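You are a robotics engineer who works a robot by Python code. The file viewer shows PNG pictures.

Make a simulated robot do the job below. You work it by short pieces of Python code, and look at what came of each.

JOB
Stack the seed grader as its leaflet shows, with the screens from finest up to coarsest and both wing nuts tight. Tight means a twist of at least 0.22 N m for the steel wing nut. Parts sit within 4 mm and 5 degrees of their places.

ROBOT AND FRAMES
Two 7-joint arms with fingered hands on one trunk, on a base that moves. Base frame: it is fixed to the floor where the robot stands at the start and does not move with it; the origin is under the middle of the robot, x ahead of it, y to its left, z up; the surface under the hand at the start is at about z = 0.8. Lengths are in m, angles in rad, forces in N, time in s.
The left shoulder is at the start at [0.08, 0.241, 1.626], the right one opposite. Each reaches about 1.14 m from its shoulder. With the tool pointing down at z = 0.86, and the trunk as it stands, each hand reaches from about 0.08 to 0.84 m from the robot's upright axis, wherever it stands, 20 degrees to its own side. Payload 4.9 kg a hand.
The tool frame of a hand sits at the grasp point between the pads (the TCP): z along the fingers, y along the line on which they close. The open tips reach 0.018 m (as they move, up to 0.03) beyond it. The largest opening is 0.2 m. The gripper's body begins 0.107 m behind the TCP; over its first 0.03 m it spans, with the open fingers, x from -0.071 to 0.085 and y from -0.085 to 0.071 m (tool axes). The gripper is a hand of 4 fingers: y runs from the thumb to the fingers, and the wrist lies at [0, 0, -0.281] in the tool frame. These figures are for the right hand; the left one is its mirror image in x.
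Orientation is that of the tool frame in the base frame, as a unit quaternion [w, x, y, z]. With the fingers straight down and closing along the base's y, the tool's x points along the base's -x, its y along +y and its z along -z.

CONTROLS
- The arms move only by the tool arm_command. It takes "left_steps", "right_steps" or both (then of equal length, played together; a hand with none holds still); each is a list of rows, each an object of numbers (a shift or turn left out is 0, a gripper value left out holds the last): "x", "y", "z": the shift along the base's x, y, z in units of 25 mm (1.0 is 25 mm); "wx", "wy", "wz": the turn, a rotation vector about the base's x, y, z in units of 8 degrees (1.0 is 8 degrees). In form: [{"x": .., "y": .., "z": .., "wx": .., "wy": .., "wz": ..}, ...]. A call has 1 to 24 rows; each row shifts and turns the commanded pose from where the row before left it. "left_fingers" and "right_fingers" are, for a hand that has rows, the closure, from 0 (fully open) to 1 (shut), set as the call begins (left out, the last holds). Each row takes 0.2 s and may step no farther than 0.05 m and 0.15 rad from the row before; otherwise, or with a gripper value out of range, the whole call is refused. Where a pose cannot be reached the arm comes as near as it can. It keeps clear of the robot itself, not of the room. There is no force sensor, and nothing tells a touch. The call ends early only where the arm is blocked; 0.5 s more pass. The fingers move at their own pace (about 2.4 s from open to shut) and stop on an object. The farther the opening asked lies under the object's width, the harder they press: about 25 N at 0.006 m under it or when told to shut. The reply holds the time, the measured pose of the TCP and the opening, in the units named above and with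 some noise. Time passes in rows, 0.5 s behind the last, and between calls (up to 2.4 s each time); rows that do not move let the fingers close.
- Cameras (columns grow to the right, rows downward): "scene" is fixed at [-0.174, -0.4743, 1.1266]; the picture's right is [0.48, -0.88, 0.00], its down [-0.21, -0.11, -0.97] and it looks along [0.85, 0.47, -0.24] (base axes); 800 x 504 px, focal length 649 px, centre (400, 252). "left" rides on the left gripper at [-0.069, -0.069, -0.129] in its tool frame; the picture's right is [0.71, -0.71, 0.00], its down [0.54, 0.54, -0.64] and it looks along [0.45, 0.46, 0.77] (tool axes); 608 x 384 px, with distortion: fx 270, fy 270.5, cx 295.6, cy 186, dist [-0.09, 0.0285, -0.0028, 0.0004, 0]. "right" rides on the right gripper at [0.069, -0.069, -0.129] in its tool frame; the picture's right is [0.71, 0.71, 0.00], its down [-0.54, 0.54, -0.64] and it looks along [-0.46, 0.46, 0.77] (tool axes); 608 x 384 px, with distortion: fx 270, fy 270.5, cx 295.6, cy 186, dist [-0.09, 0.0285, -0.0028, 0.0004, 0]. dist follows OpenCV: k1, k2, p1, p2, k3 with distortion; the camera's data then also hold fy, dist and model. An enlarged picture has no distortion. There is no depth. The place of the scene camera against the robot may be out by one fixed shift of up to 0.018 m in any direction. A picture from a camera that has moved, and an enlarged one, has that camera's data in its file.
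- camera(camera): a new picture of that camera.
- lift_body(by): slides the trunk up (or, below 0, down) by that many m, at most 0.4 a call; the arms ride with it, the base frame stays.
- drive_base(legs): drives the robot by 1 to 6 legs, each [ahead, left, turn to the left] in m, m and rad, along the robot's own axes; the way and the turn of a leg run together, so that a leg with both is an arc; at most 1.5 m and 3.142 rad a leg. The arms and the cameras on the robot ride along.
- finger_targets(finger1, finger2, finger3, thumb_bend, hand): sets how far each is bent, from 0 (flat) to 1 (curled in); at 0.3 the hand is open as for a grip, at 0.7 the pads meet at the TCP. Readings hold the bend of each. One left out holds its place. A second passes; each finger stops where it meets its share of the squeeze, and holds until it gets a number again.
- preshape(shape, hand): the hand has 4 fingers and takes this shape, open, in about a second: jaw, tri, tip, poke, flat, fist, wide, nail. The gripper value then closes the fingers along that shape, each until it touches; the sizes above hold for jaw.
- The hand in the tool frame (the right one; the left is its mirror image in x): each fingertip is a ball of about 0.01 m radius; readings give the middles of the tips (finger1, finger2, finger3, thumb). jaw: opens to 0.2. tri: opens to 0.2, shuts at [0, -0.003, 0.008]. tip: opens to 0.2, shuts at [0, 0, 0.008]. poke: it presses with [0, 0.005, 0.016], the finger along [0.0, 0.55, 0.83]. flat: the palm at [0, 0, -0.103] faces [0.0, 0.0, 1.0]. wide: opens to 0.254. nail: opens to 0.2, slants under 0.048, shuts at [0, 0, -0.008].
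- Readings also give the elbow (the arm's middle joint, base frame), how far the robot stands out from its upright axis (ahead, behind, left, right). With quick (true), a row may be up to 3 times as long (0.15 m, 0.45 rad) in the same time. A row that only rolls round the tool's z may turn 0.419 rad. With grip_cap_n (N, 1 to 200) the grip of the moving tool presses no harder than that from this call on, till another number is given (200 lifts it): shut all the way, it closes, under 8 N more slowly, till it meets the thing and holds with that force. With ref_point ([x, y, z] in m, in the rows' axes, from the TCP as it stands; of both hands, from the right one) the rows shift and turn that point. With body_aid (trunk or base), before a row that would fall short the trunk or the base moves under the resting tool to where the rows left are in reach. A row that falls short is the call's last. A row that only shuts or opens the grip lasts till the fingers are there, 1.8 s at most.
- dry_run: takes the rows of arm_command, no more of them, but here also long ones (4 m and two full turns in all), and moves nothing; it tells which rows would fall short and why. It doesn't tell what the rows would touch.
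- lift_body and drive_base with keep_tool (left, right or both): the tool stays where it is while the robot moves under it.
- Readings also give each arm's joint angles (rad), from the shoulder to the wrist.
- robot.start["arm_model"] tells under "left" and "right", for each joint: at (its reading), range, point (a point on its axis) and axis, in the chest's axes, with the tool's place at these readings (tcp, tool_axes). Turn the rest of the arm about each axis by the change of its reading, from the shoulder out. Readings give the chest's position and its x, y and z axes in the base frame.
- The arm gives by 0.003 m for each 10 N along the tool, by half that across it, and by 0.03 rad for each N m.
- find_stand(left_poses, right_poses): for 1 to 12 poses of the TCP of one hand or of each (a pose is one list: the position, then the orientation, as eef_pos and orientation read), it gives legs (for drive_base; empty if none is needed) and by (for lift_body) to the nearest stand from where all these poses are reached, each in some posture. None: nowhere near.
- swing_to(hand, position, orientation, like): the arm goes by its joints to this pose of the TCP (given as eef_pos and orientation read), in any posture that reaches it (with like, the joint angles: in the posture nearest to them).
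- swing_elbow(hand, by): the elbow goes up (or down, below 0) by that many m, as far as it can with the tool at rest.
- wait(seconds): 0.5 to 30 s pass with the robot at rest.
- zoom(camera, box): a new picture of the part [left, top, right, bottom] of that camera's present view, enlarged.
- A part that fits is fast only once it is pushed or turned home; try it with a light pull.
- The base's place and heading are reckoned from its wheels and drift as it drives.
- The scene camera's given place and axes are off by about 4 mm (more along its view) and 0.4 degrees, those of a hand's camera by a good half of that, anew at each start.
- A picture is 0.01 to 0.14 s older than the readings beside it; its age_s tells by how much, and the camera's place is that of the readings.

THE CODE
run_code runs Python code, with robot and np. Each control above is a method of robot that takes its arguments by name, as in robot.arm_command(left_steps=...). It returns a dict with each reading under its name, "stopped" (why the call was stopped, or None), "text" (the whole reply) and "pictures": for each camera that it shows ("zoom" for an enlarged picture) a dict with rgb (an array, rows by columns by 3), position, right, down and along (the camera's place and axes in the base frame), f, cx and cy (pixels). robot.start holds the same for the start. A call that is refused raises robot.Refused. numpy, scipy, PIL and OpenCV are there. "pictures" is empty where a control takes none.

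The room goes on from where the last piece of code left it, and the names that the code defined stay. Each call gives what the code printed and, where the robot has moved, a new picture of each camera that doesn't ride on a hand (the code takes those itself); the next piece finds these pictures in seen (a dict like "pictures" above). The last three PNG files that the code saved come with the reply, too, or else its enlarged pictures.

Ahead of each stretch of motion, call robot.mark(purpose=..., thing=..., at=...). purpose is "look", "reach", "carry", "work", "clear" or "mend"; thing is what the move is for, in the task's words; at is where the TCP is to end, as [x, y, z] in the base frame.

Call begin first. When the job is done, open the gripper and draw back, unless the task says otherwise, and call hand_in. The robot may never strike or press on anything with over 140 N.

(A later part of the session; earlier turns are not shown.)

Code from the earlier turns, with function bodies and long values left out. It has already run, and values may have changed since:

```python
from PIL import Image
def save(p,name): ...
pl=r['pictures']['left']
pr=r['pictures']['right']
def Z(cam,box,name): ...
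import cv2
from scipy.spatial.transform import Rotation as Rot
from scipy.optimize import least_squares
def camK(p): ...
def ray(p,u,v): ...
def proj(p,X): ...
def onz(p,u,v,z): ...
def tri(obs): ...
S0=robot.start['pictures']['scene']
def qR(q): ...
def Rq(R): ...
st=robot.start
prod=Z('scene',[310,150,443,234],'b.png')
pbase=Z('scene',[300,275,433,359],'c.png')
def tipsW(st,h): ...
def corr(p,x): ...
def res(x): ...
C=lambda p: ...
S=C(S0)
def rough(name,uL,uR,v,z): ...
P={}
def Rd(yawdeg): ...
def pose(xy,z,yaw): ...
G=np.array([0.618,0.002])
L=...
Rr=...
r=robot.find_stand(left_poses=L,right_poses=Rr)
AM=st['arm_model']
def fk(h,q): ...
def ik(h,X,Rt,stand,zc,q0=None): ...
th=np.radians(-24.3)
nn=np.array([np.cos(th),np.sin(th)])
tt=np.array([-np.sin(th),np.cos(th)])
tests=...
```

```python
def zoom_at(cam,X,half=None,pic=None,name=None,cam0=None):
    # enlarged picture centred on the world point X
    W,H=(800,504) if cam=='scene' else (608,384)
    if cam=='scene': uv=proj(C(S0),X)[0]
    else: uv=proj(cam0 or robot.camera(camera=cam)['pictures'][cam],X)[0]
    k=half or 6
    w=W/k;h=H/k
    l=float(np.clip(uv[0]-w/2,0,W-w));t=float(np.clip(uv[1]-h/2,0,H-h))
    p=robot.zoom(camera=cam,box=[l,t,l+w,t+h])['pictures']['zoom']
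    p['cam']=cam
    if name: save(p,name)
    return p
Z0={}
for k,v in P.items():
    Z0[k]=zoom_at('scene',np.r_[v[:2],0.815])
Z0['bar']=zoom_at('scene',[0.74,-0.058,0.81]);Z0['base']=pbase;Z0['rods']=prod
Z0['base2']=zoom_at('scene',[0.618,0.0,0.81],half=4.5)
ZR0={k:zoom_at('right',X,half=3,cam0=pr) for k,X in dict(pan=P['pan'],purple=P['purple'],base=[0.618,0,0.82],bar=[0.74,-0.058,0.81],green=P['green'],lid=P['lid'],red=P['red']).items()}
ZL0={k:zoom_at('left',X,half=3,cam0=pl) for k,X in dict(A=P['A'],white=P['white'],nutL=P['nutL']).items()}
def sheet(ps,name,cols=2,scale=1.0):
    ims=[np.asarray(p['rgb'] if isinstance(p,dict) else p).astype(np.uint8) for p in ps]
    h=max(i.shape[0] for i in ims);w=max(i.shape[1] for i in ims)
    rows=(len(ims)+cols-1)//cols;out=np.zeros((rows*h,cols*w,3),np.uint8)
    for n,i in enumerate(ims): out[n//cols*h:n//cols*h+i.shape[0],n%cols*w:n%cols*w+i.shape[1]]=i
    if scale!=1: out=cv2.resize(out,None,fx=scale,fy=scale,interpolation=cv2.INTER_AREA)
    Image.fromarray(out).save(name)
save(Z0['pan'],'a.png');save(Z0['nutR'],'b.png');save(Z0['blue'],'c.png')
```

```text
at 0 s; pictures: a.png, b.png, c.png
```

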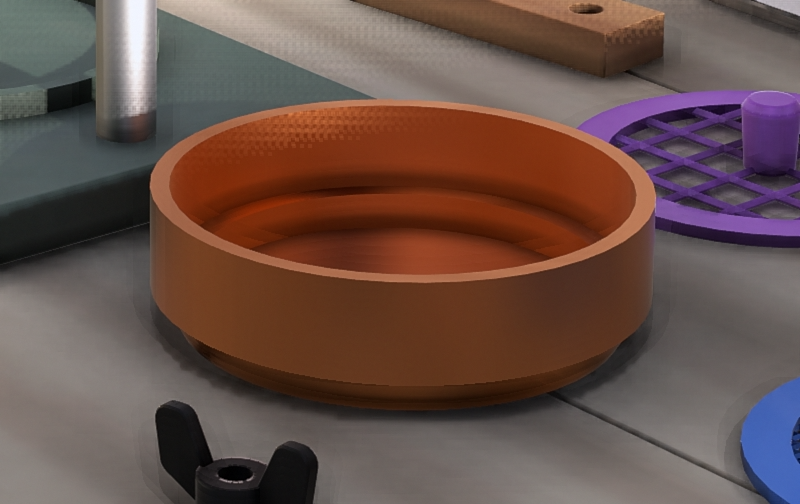

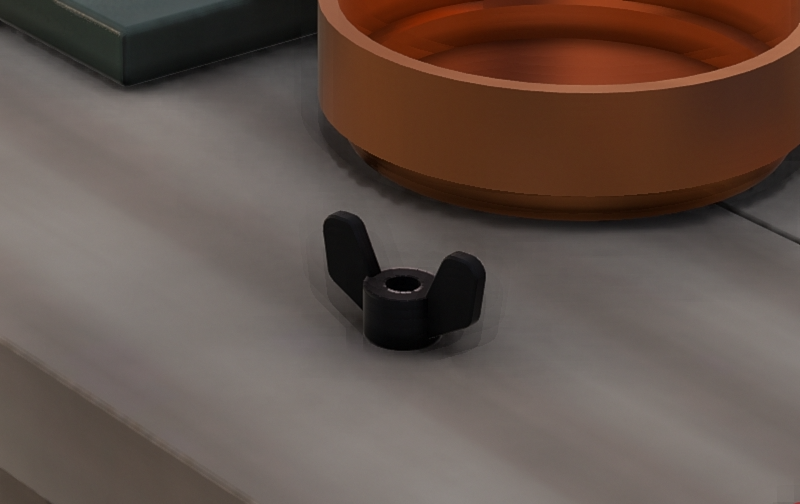

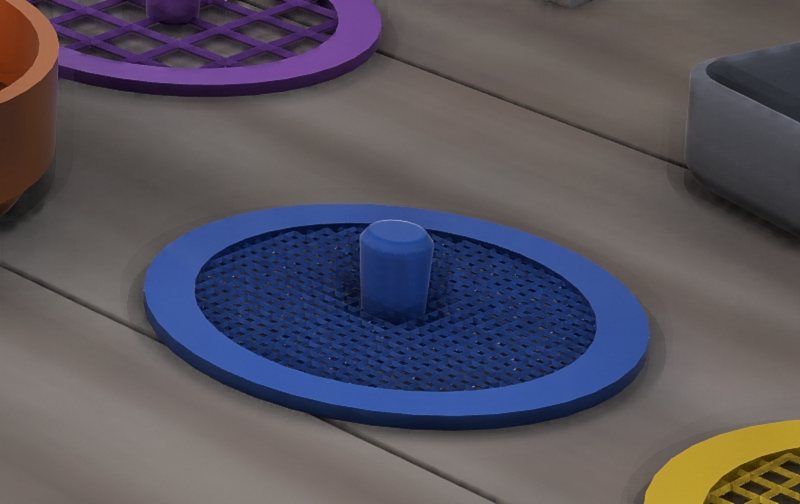

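```python
def topview(p,c,z,half=0.055,n=400,yaw=0):
    g=np.linspace(-half,half,n);xx,yy=np.meshgrid(g,g)
    # picture up = +x, right = -y
    X=np.stack([c[0]-yy,c[1]-xx,np.full_like(xx,z)],-1).reshape(-1,3)
    uv=proj(p,X).reshape(n,n,2).astype(np.float32)
    return cv2.remap(np.asarray(p['rgb']).astype(np.uint8),uv[...,0]-0.5,uv[...,1]-0.5,cv2.INTER_CUBIC)
ims=[topview(C(Z0[k]),P[k],0.803) for k in['blue','green','yellow','white','red','purple','torn']]
sheet(ims,'a.png',cols=4)
sheet([Z0['A'],Z0['B'],Z0['lid'],Z0['wN']],'b.png')
sheet([ZR0['red'],ZR0['bar'],ZR0['base'],ZL0['A']],'c.png')
```

```text
at 0 s; pictures: a.png, b.png, c.png
```

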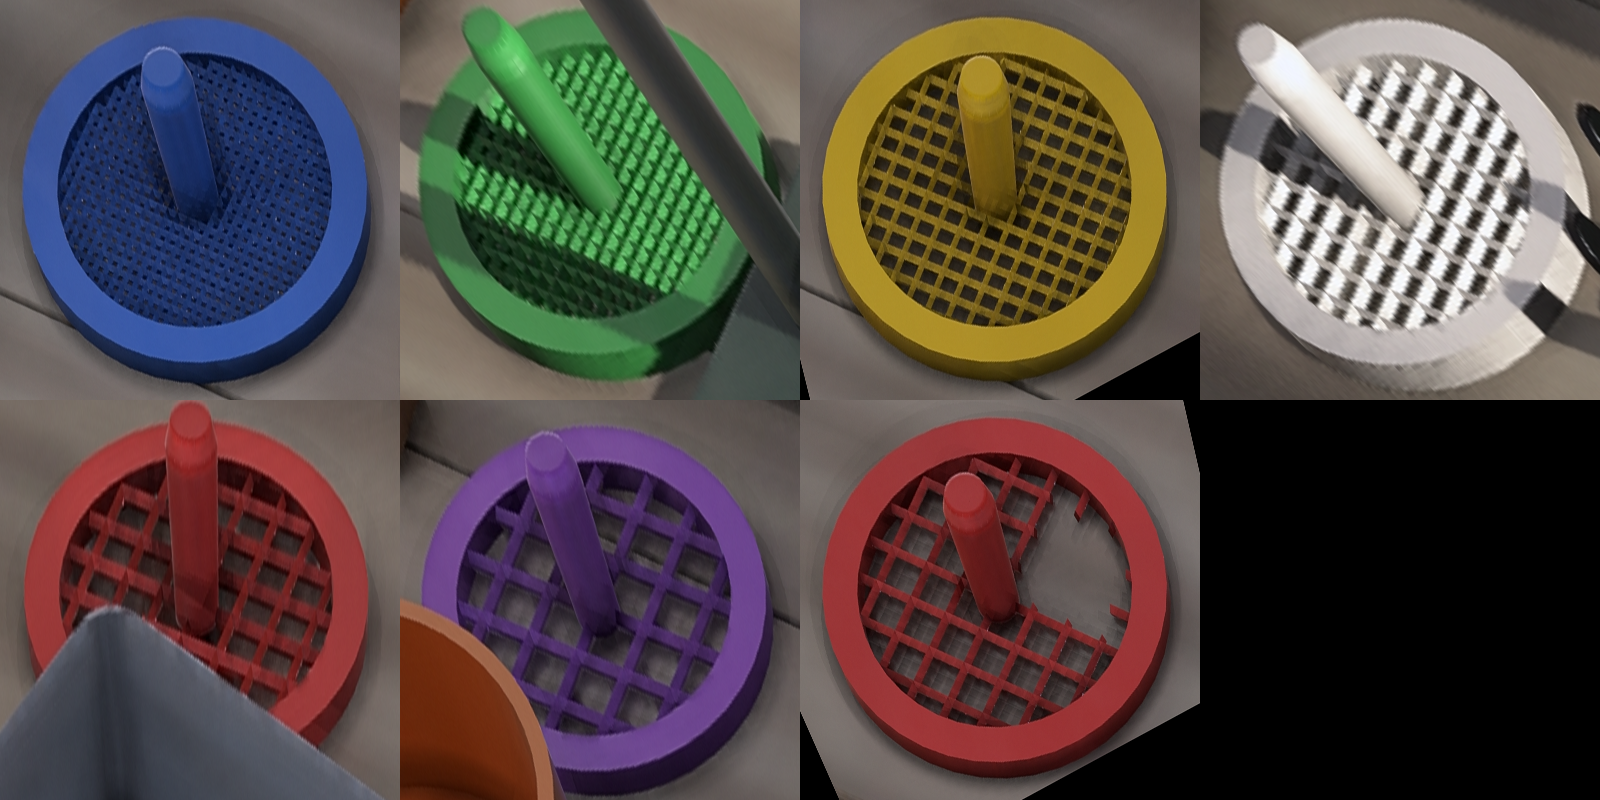

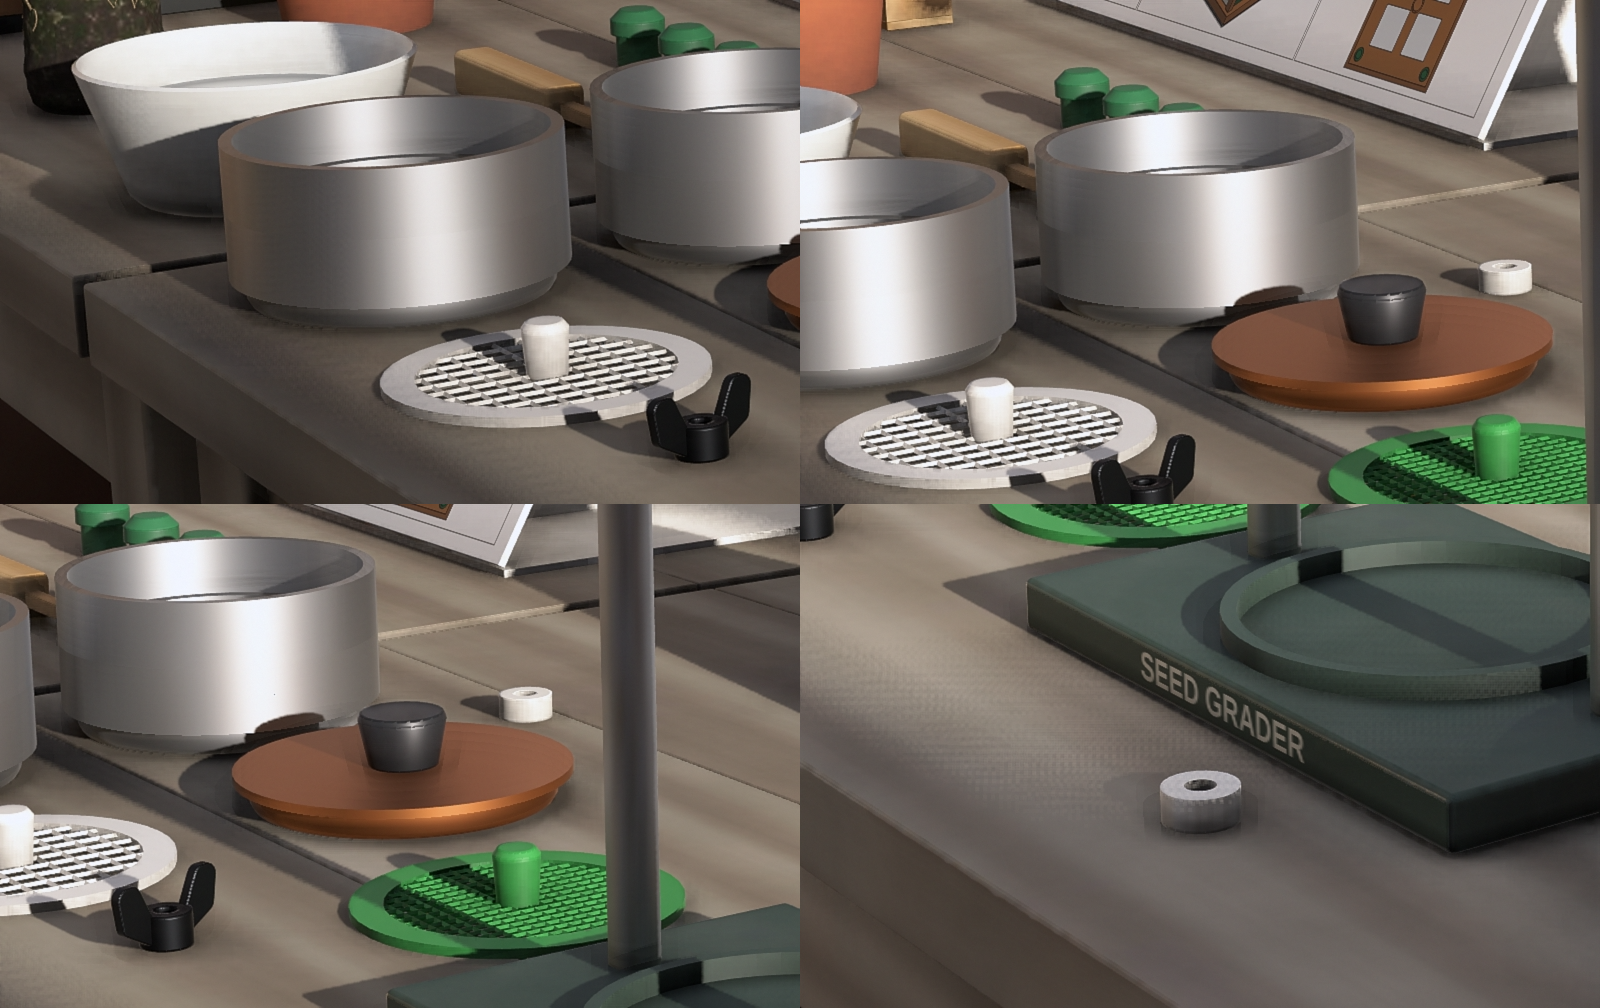

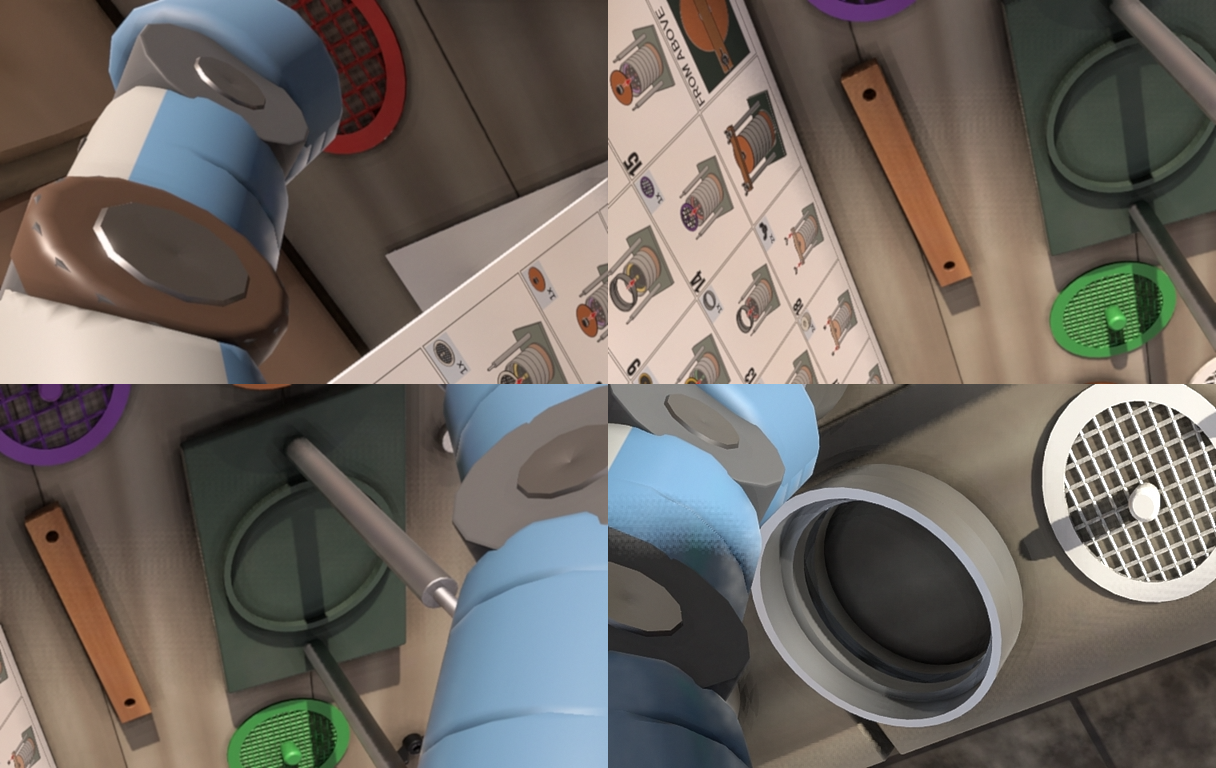

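```python
robot.mark(purpose='reach',thing='pan of the seed grader',at=[0.54,-0.157,0.835])
r=robot.drive_base(legs=[[0.126,0.179,-0.424]]);print(r['text']);cur=r
pl1=robot.camera(camera='left')['pictures']['left'];pr1=robot.camera(camera='right')['pictures']['right']
sheet([pl1,pr1],'a.png')
```

```text
t: 2.3
left_eef_pos: [0.8387, 0.1376, 1.0518]
left_orientation: [-0.001, 0.214, 0.977, 0.001]
left_width: 0.1998
left_shape: jaw
left_bend: [0.3, 0.3, 0.3, 0.3]
left_fingertips: [[-0.1104, 0.0002, 0.0077], [0.0002, 0.11, 0.0086], [0.1102, -0.0008, 0.0074], [0.0006, -0.1105, 0.0075]]
left_joint angles: [-0.037, 0.234, 0.117, 1.772, -0.03, -2.002, 1.48]
left_elbow: [0.4647, 0.2726, 1.2003]
right_eef_pos: [0.671, -0.3546, 1.1475]
right_orientation: [-0.003, 0.213, 0.977, 0.001]
right_width: 0.1996
right_shape: jaw
right_bend: [0.3, 0.3, 0.3, 0.3]
right_fingertips: [[0.1091, 0.0, 0.0085], [-0.0002, 0.1091, 0.0084], [-0.1091, -0.0002, 0.0081], [-0.0002, -0.1094, 0.0077]]
right_joint angles: [0.86, 0.852, -1.335, 1.742, 0.867, -1.859, -0.885]
right_elbow: [0.2659, -0.4243, 1.3362]
trunk travel left (down, up): [-0.644, 0.196]
robot x, y, heading: [0.1642, 0.1476, -0.432]
stands out: [0.792, 0.3, 0.396, 0.567]
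chest position: [0.1691, 0.1433, 1.625]
chest axes: [[0.9088, -0.4172, -0.0049], [0.4172, 0.9088, 0.0001], [0.0045, -0.0021, 1.0]]
at 2 s; pictures: scene, a.png
```

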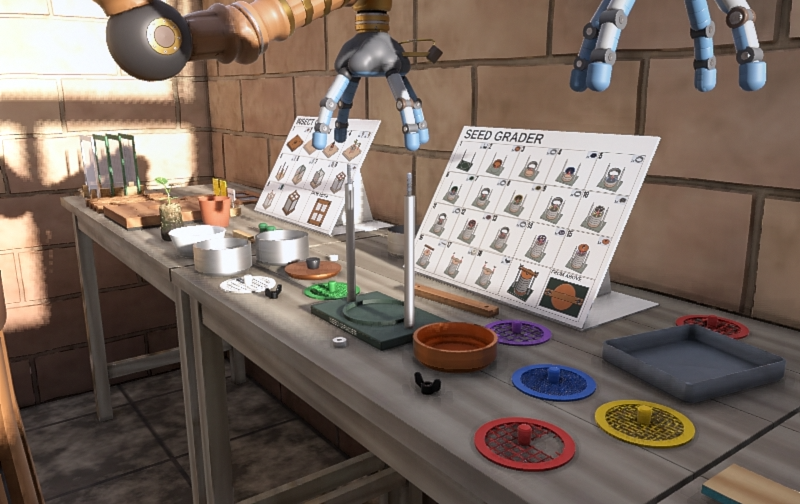

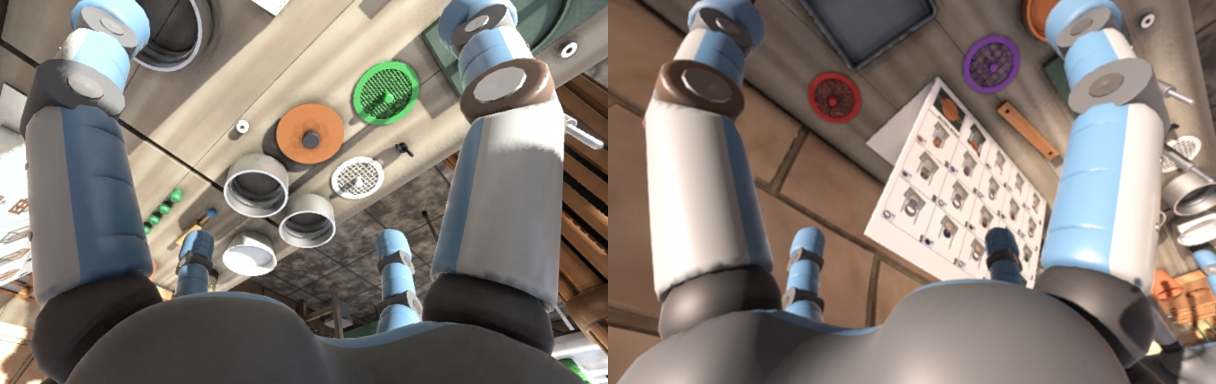

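```python
from scipy.optimize import minimize
def grad(p,sig):
    key='_g%g'%sig
    if key not in p:
        im=np.sqrt(np.asarray(p['rgb']).astype(np.float32)/255+0.01)
        im=cv2.GaussianBlur(im,(0,0),sig)
        p[key]=(cv2.Sobel(im,cv2.CV_32F,1,0)/8*sig,cv2.Sobel(im,cv2.CV_32F,0,1)/8*sig)
    return p[key]
def circ(c,r,z,a): return np.stack([c[0]+r*np.cos(a),c[1]+r*np.sin(a),np.full_like(a,z)],-1)
ANG=np.linspace(0,2*np.pi,180,endpoint=False)
def samp(im,uv):
    return cv2.remap(im,(uv[None,:,0]-0.5).astype(np.float32),(uv[None,:,1]-0.5).astype(np.float32),cv2.INTER_LINEAR,borderValue=0)[0]
def escore(raw,p,c,tpl,s,sig,cap=0.05):
    gx,gy=grad(raw,sig);tot=0
    for t in tpl:
        r,z=t[:2];a=ANG if len(t)<3 else t[2]
        uv=proj(p,circ(c,r*s,z,a));uv2=proj(p,circ(c,r*s,z,a+0.01));tg=uv2-uv;tg/=np.linalg.norm(tg,axis=1,keepdims=True)
        g=samp(gx,uv)*tg[:,1:2]-samp(gy,uv)*tg[:,0:1]
        m=np.linalg.norm(g,axis=1);tot+=np.sum(m/(m+cap))
    return tot
def fitc(raw,p,c0,tpl,rng=0.008,step=0.001,scale=True,sig=(2.5,1.2)):
    g=np.arange(-rng,rng+1e-9,step)
    best=max(((escore(raw,p,(c0[0]+a,c0[1]+b),tpl,1,sig[0]),a,b) for a in g for b in g))
    x=np.array([c0[0]+best[1],c0[1]+best[2],1.0])
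    for sg in sig:
        f=lambda y:-escore(raw,p,(y[0]/1000,y[1]/1000),tpl,y[2]/50 if scale else 1,sg)
        y0=np.array([x[0]*1000,x[1]*1000,x[2]*50])
        so=minimize(f,y0,method='Nelder-Mead',options=dict(initial_simplex=np.vstack([y0,y0+np.eye(3)*0.5]),xatol=0.01,fatol=0.01))
        x=np.array([so.x[0]/1000,so.x[1]/1000,so.x[2]/50 if scale else 1])
    return x,-so.fun/sum(len(ANG if len(t)<3 else t[2]) for t in tpl)
def overlay(raw,p,items,im=None,col=(0,255,0)):
    im=np.ascontiguousarray(np.asarray(raw['rgb']).astype(np.uint8)).copy() if im is None else im
    for c,r,z in items:
        for u,v in proj(p,circ(c,r,z,ANG[::3])):
            if abs(u)<5000 and abs(v)<5000: cv2.circle(im,(int((u-0.5)*16),int((v-0.5)*16)),14,col,-1,cv2.LINE_AA,4)
    return im
TP=dict(screen=[(0.047,0.803),(0.0377,0.803)],pan=[(0.053,0.83),(0.049,0.83)],pile=[(0.053,0.852),(0.049,0.852)],lid=[(0.053,0.811)],washer=[(0.009,0.808),(0.0033,0.808)],base=[(0.052,0.818),(0.048,0.818)],nut=[(0.007,0.81),(0.003,0.81)])
KIND=dict(pan='pan',purple='screen',blue='screen',yellow='screen',red='screen',green='screen',white='screen',torn='screen',A='pile',B='pile',C='pile',lid='lid',wN='washer',wF='washer',base='base',nutL='nut',nutR='nut')
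P['base']=np.array([0.618,0.002,0.818])
ims=[];F0={}
for k in KIND:
    raw=Z0[k];p=C(raw);tpl=TP[KIND[k]]
    x,sc=fitc(raw,p,P[k],tpl,rng=0.012,scale=k not in('C','nutL','nutR'));F0[k]=x;print(k,x,round(sc,2))
    ims.append(overlay(raw,p,[(x,t[0]*x[2],t[1]) for t in tpl]))
d=dict(zip(KIND,ims))
sheet([d[k] for k in['pan','base','A','B']],'a.png');sheet([d[k] for k in['lid','wN','nutL','green']],'b.png');sheet([d[k] for k in['C','wF','nutR','red']],'c.png')
```

```text
pan [ 0.5392 -0.1568  0.997 ] 0.66
purple [ 0.6594 -0.1971  1.0066] 0.53
blue [ 0.5259 -0.2873  1.0066] 0.64
yellow [ 0.4749 -0.3948  1.0065] 0.68
red [ 0.8128 -0.4346  1.0059] 0.46
green [0.7027 0.1447 1.0102] 0.48
white [0.6651 0.2989 1.0099] 0.52
torn [ 0.3799 -0.3006  1.0062] 0.63
A [0.7209 0.4087 1.0007] 0.48
B [0.8348 0.3571 0.999 ] 0.49
C [1.009  0.1508 1.    ] 0.28
lid [0.7823 0.2429 0.9989] 0.53
wN [ 0.5057 -0.0031  1.0097] 0.74
wF [0.8872 0.2744 1.04  ] 0.38
base [ 0.6141 -0.0001  1.0251] 0.34
nutL [0.6415 0.2308 1.    ] 0.38
nutR [ 0.4357 -0.1696  1.    ] 0.58
at 2 s; pictures: a.png, b.png, c.png
```

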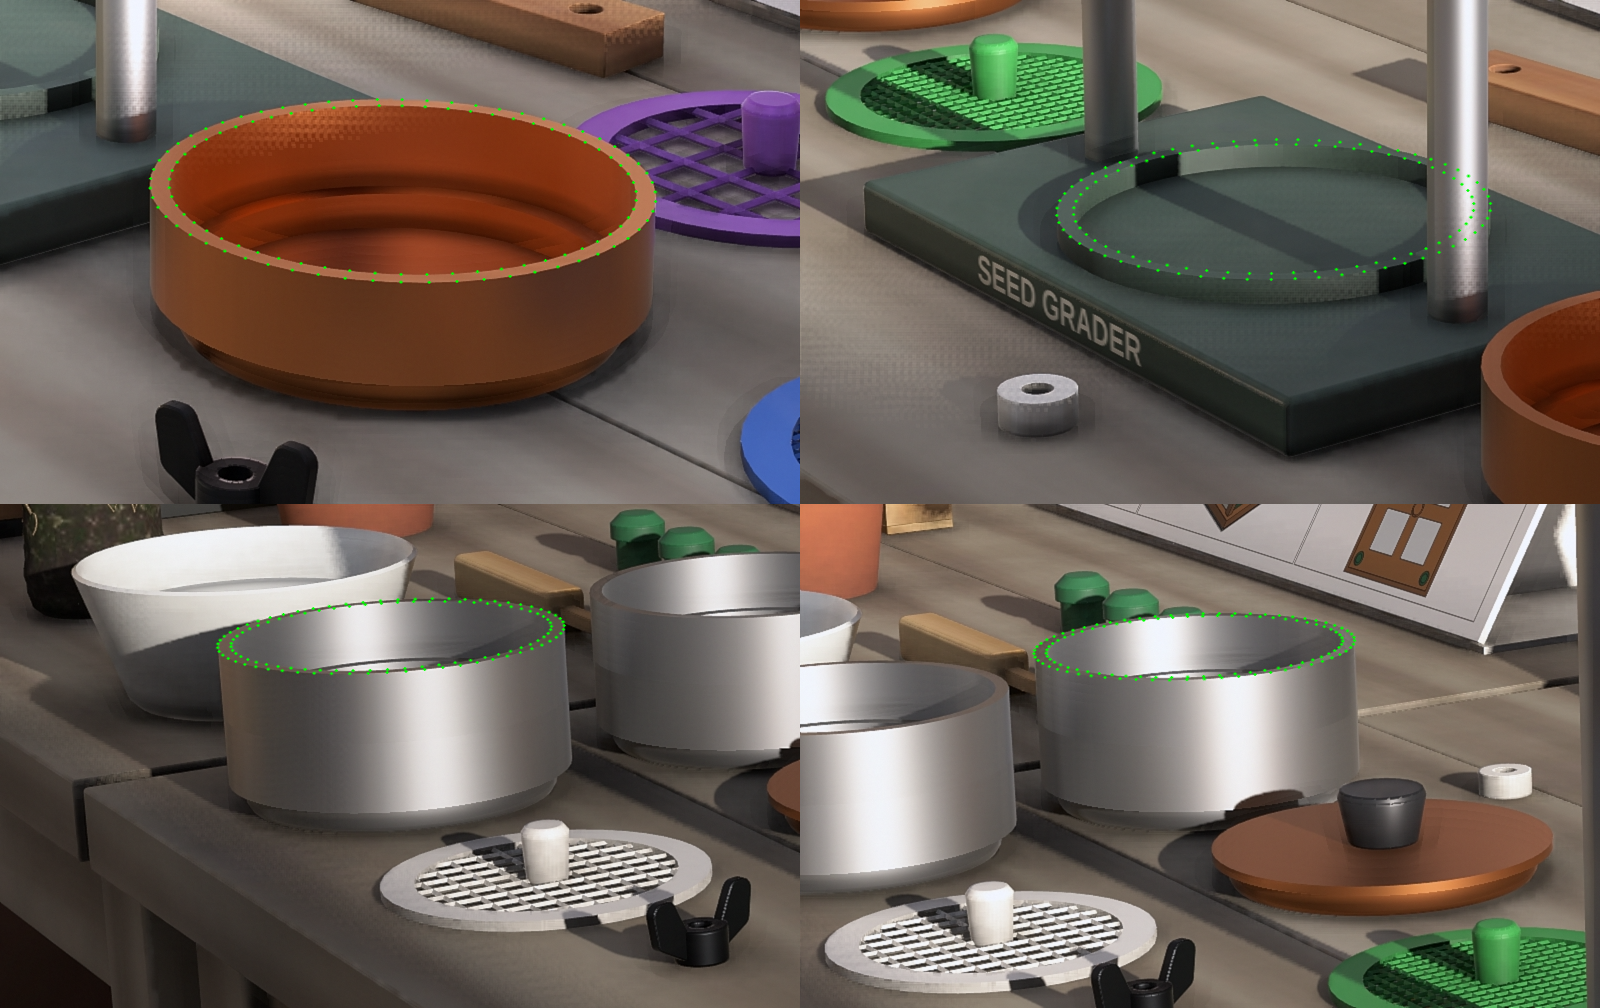

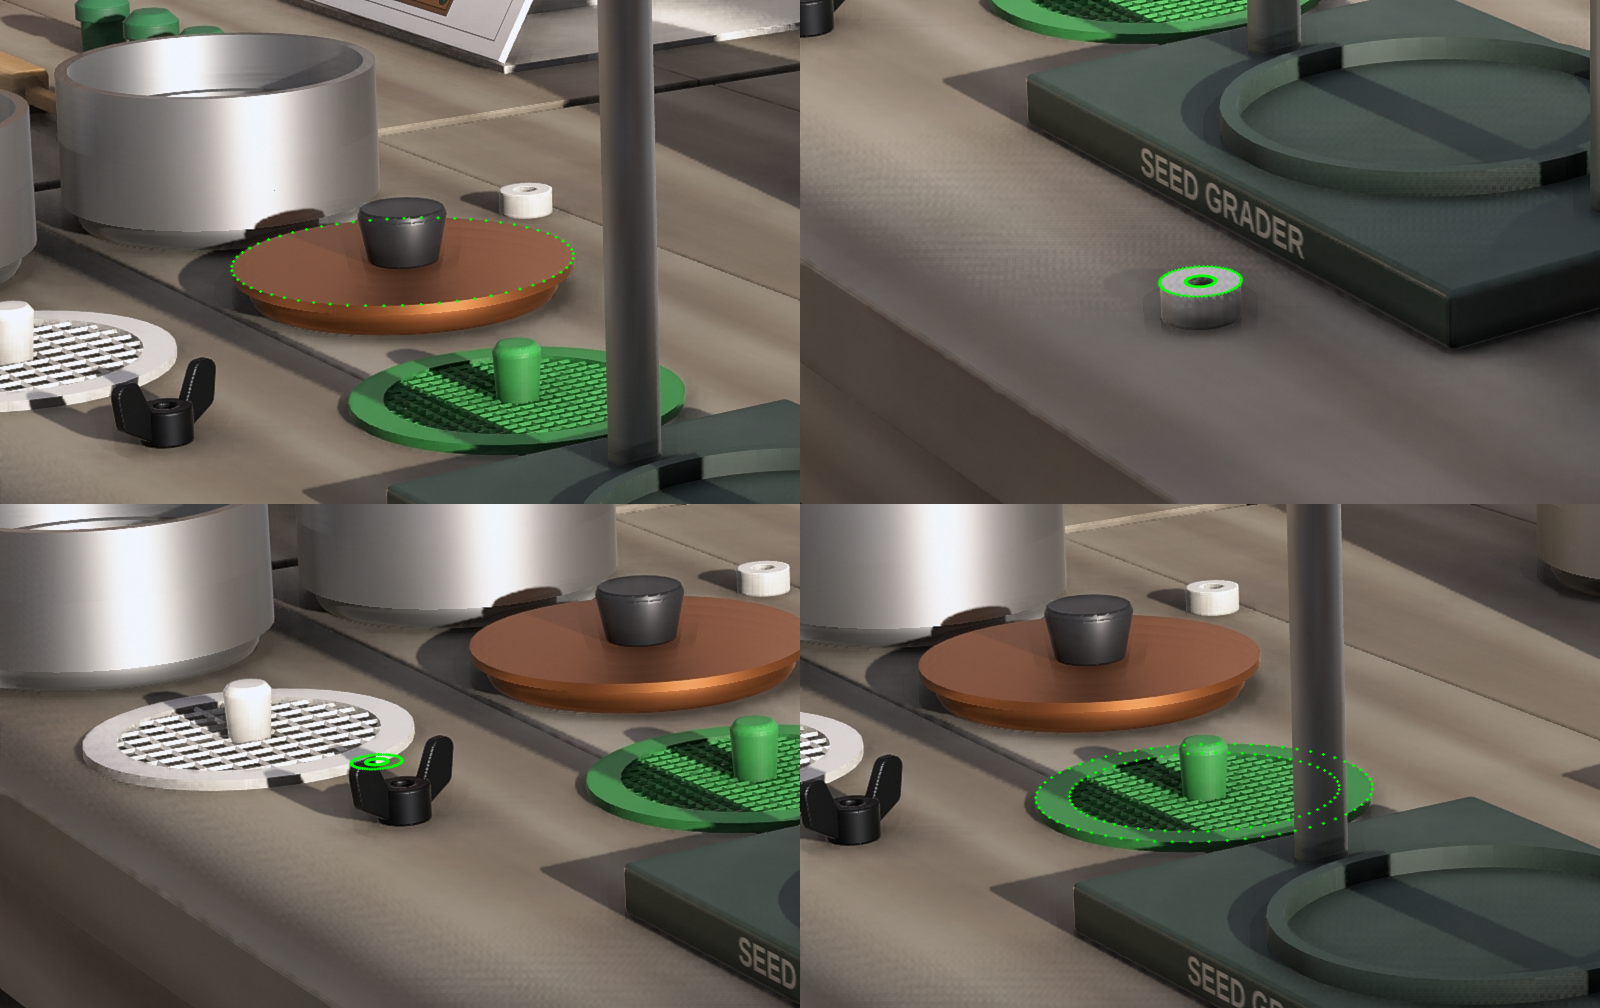

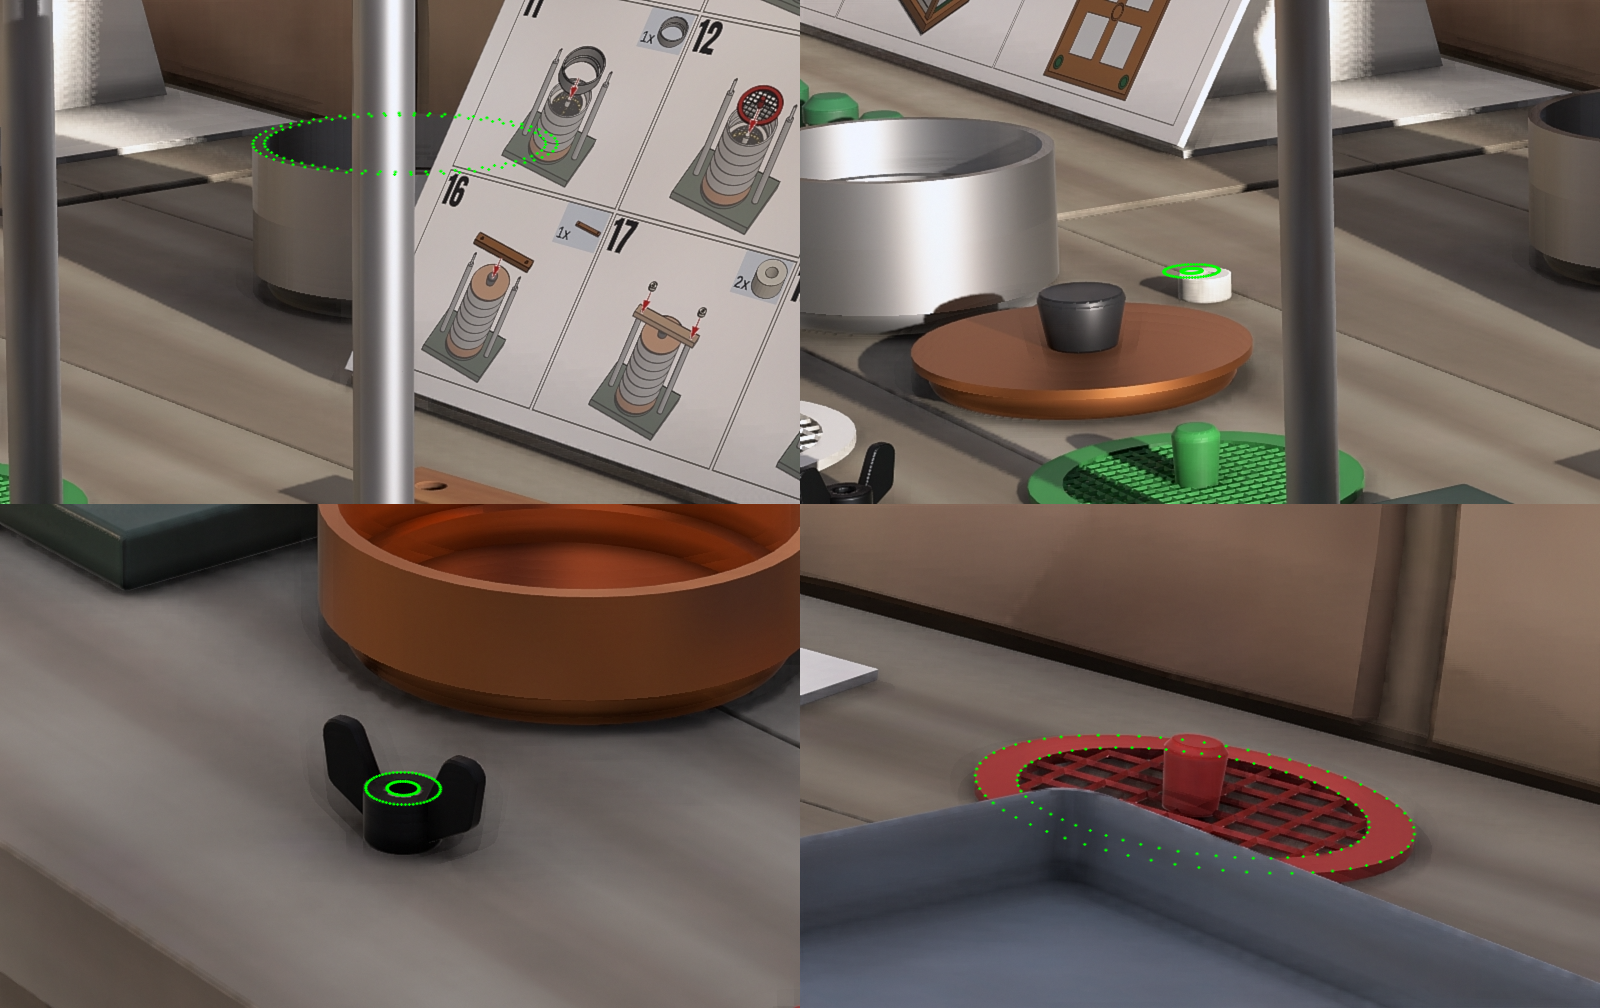

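```python
for i in range(3):
    q=robot.camera(camera='right')['pictures']['right'];print(q['position'],q['right'],q['along'])
for k in F0:
    if k not in('nutL','wF'): P[k]=np.array([F0[k][0],F0[k][1],TP[KIND[k]][0][1]])
P['nutL']=onz(C(Z0['nutL']),404,281,0.81);P['wF']=onz(C(Z0['wF']),406,272,0.808)
for k in('nutL','wF'):
    F0[k],sc=fitc(Z0[k],C(Z0[k]),P[k],TP[KIND[k]],rng=0.002,scale=False);print(k,F0[k],sc);P[k][:2]=F0[k][:2]
ZL1={k:zoom_at('left',P[k],half=(6 if k in('wF','wN','nutL') else 4 if k!='C' else 2.5),cam0=pl1) for k in['A','B','C','lid','white','green','nutL','wF','wN']}
ZR1={k:zoom_at('right',P[k],half=(6 if k in('wN',) else 4),cam0=pr1) for k in['red','purple','wN']}
ZR1['bar']=zoom_at('right',[0.74,-0.058,0.81],half=4,cam0=pr1)
ZR1['rod']=zoom_at('right',[0.587,-0.066,1.0],half=6,cam0=pr1)
ZL1['rod']=zoom_at('left',[0.649,0.07,1.0],half=6,cam0=pl1)
OBS={}
ims=[]
for nm,D in(('L0',ZL0),('R0',ZR0),('L1',ZL1),('R1',ZR1)):
    for k,raw in D.items():
        if k not in KIND or (nm,k)==('R0','red'):continue
        tpl=TP[KIND[k]]
        if k=='base':tpl=TP['base']=[(0.053,0.818),(0.049,0.818)]
        x,sc=fitc(raw,raw,P[k],tpl,rng=0.016,step=0.0016,scale=KIND[k] not in('nut','washer'),sig=(2.5,1.5));print(nm,k,x,round(sc,2),x[:2]-P[k][:2])
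        OBS[nm,k]=(raw,x,tpl[0][1])
        ims.append(overlay(raw,raw,[(x,t[0]*x[2],t[1]) for t in tpl]))
sheet(ims[:9],'a.png',cols=3,scale=0.85);sheet(ims[9:],'b.png',cols=3,scale=0.85)
tr1=tipsW(cur,'right');tl1=tipsW(cur,'left')
pz3=zoom_at('scene',tr1.mean(0),half=3.5);pz4=zoom_at('scene',tl1.mean(0),half=6)
sheet([pz3,pz4,ZR1['rod'],ZL1['rod']],'c.png')
print(proj(C(pz3),tr1),proj(C(pz4),tl1))
```

```text
[ 0.5794 -0.3884  1.277 ] [-0.3489  0.9371  0.0013] [ 0.6002  0.2245 -0.7677]
[ 0.5794 -0.3884  1.277 ] [-0.3489  0.9371  0.0013] [ 0.6002  0.2245 -0.7677]
[ 0.5794 -0.3884  1.277 ] [-0.3489  0.9371  0.0013] [ 0.6002  0.2245 -0.7677]
nutL [0.6306 0.212  1.    ] 0.3693353489635033
wF [0.8859 0.2677 1.    ] 0.4844729817500279
L0 A [0.716  0.4055 0.997 ] 0.68 [-0.0049 -0.0032]
L0 white [0.66   0.2958 1.0063] 0.77 [-0.0051 -0.0031]
L0 nutL [0.6239 0.2087 1.    ] 0.57 [-0.0067 -0.0033]
R0 pan [ 0.5334 -0.1586  0.9904] 0.49 [-0.0059 -0.0018]
R0 purple [ 0.6524 -0.1991  1.0001] 0.65 [-0.0069 -0.0019]
R0 base [ 0.6027 -0.0051  0.9938] 0.47 [-0.0114 -0.005 ]
R0 green [0.6959 0.1396 1.0018] 0.51 [-0.0068 -0.0051]
R0 lid [0.7735 0.2348 0.9976] 0.46 [-0.0088 -0.0081]
L1 A [0.7187 0.4001 0.9913] 0.68 [-0.0022 -0.0087]
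L1 B [0.8312 0.3476 0.9927] 0.72 [-0.0036 -0.0094]
L1 C [1.002  0.1417 0.9856] 0.38 [-0.007  -0.0091]
L1 lid [0.7786 0.2348 0.9977] 0.63 [-0.0036 -0.0081]
L1 white [0.6624 0.2913 1.0043] 0.73 [-0.0027 -0.0076]
L1 green [0.6987 0.1386 1.0024] 0.63 [-0.0039 -0.0061]
L1 nutL [0.6257 0.2047 1.    ] 0.64 [-0.0049 -0.0073]
L1 wF [0.8812 0.2589 1.    ] 0.72 [-0.0046 -0.0089]
L1 wN [ 0.5023 -0.0064  1.    ] 0.77 [-0.0034 -0.0033]
R1 red [ 0.8012 -0.4397  1.0005] 0.64 [-0.0116 -0.0051]
R1 purple [ 0.6501 -0.2023  1.0004] 0.66 [-0.0093 -0.0051]
R1 wN [ 0.4986 -0.0083  1.    ] 0.78 [-0.0071 -0.0052]
[[197.3163 248.058 ]
 [135.2695 257.5887]
 [571.5383 255.9675]
 [732.3453 244.0513]] [[689.563  236.6138]
 [205.8528 235.4615]
 [ 78.111  267.8263]
 [623.7994 273.6204]]
at 2 s; pictures: a.png, b.png, c.png
```

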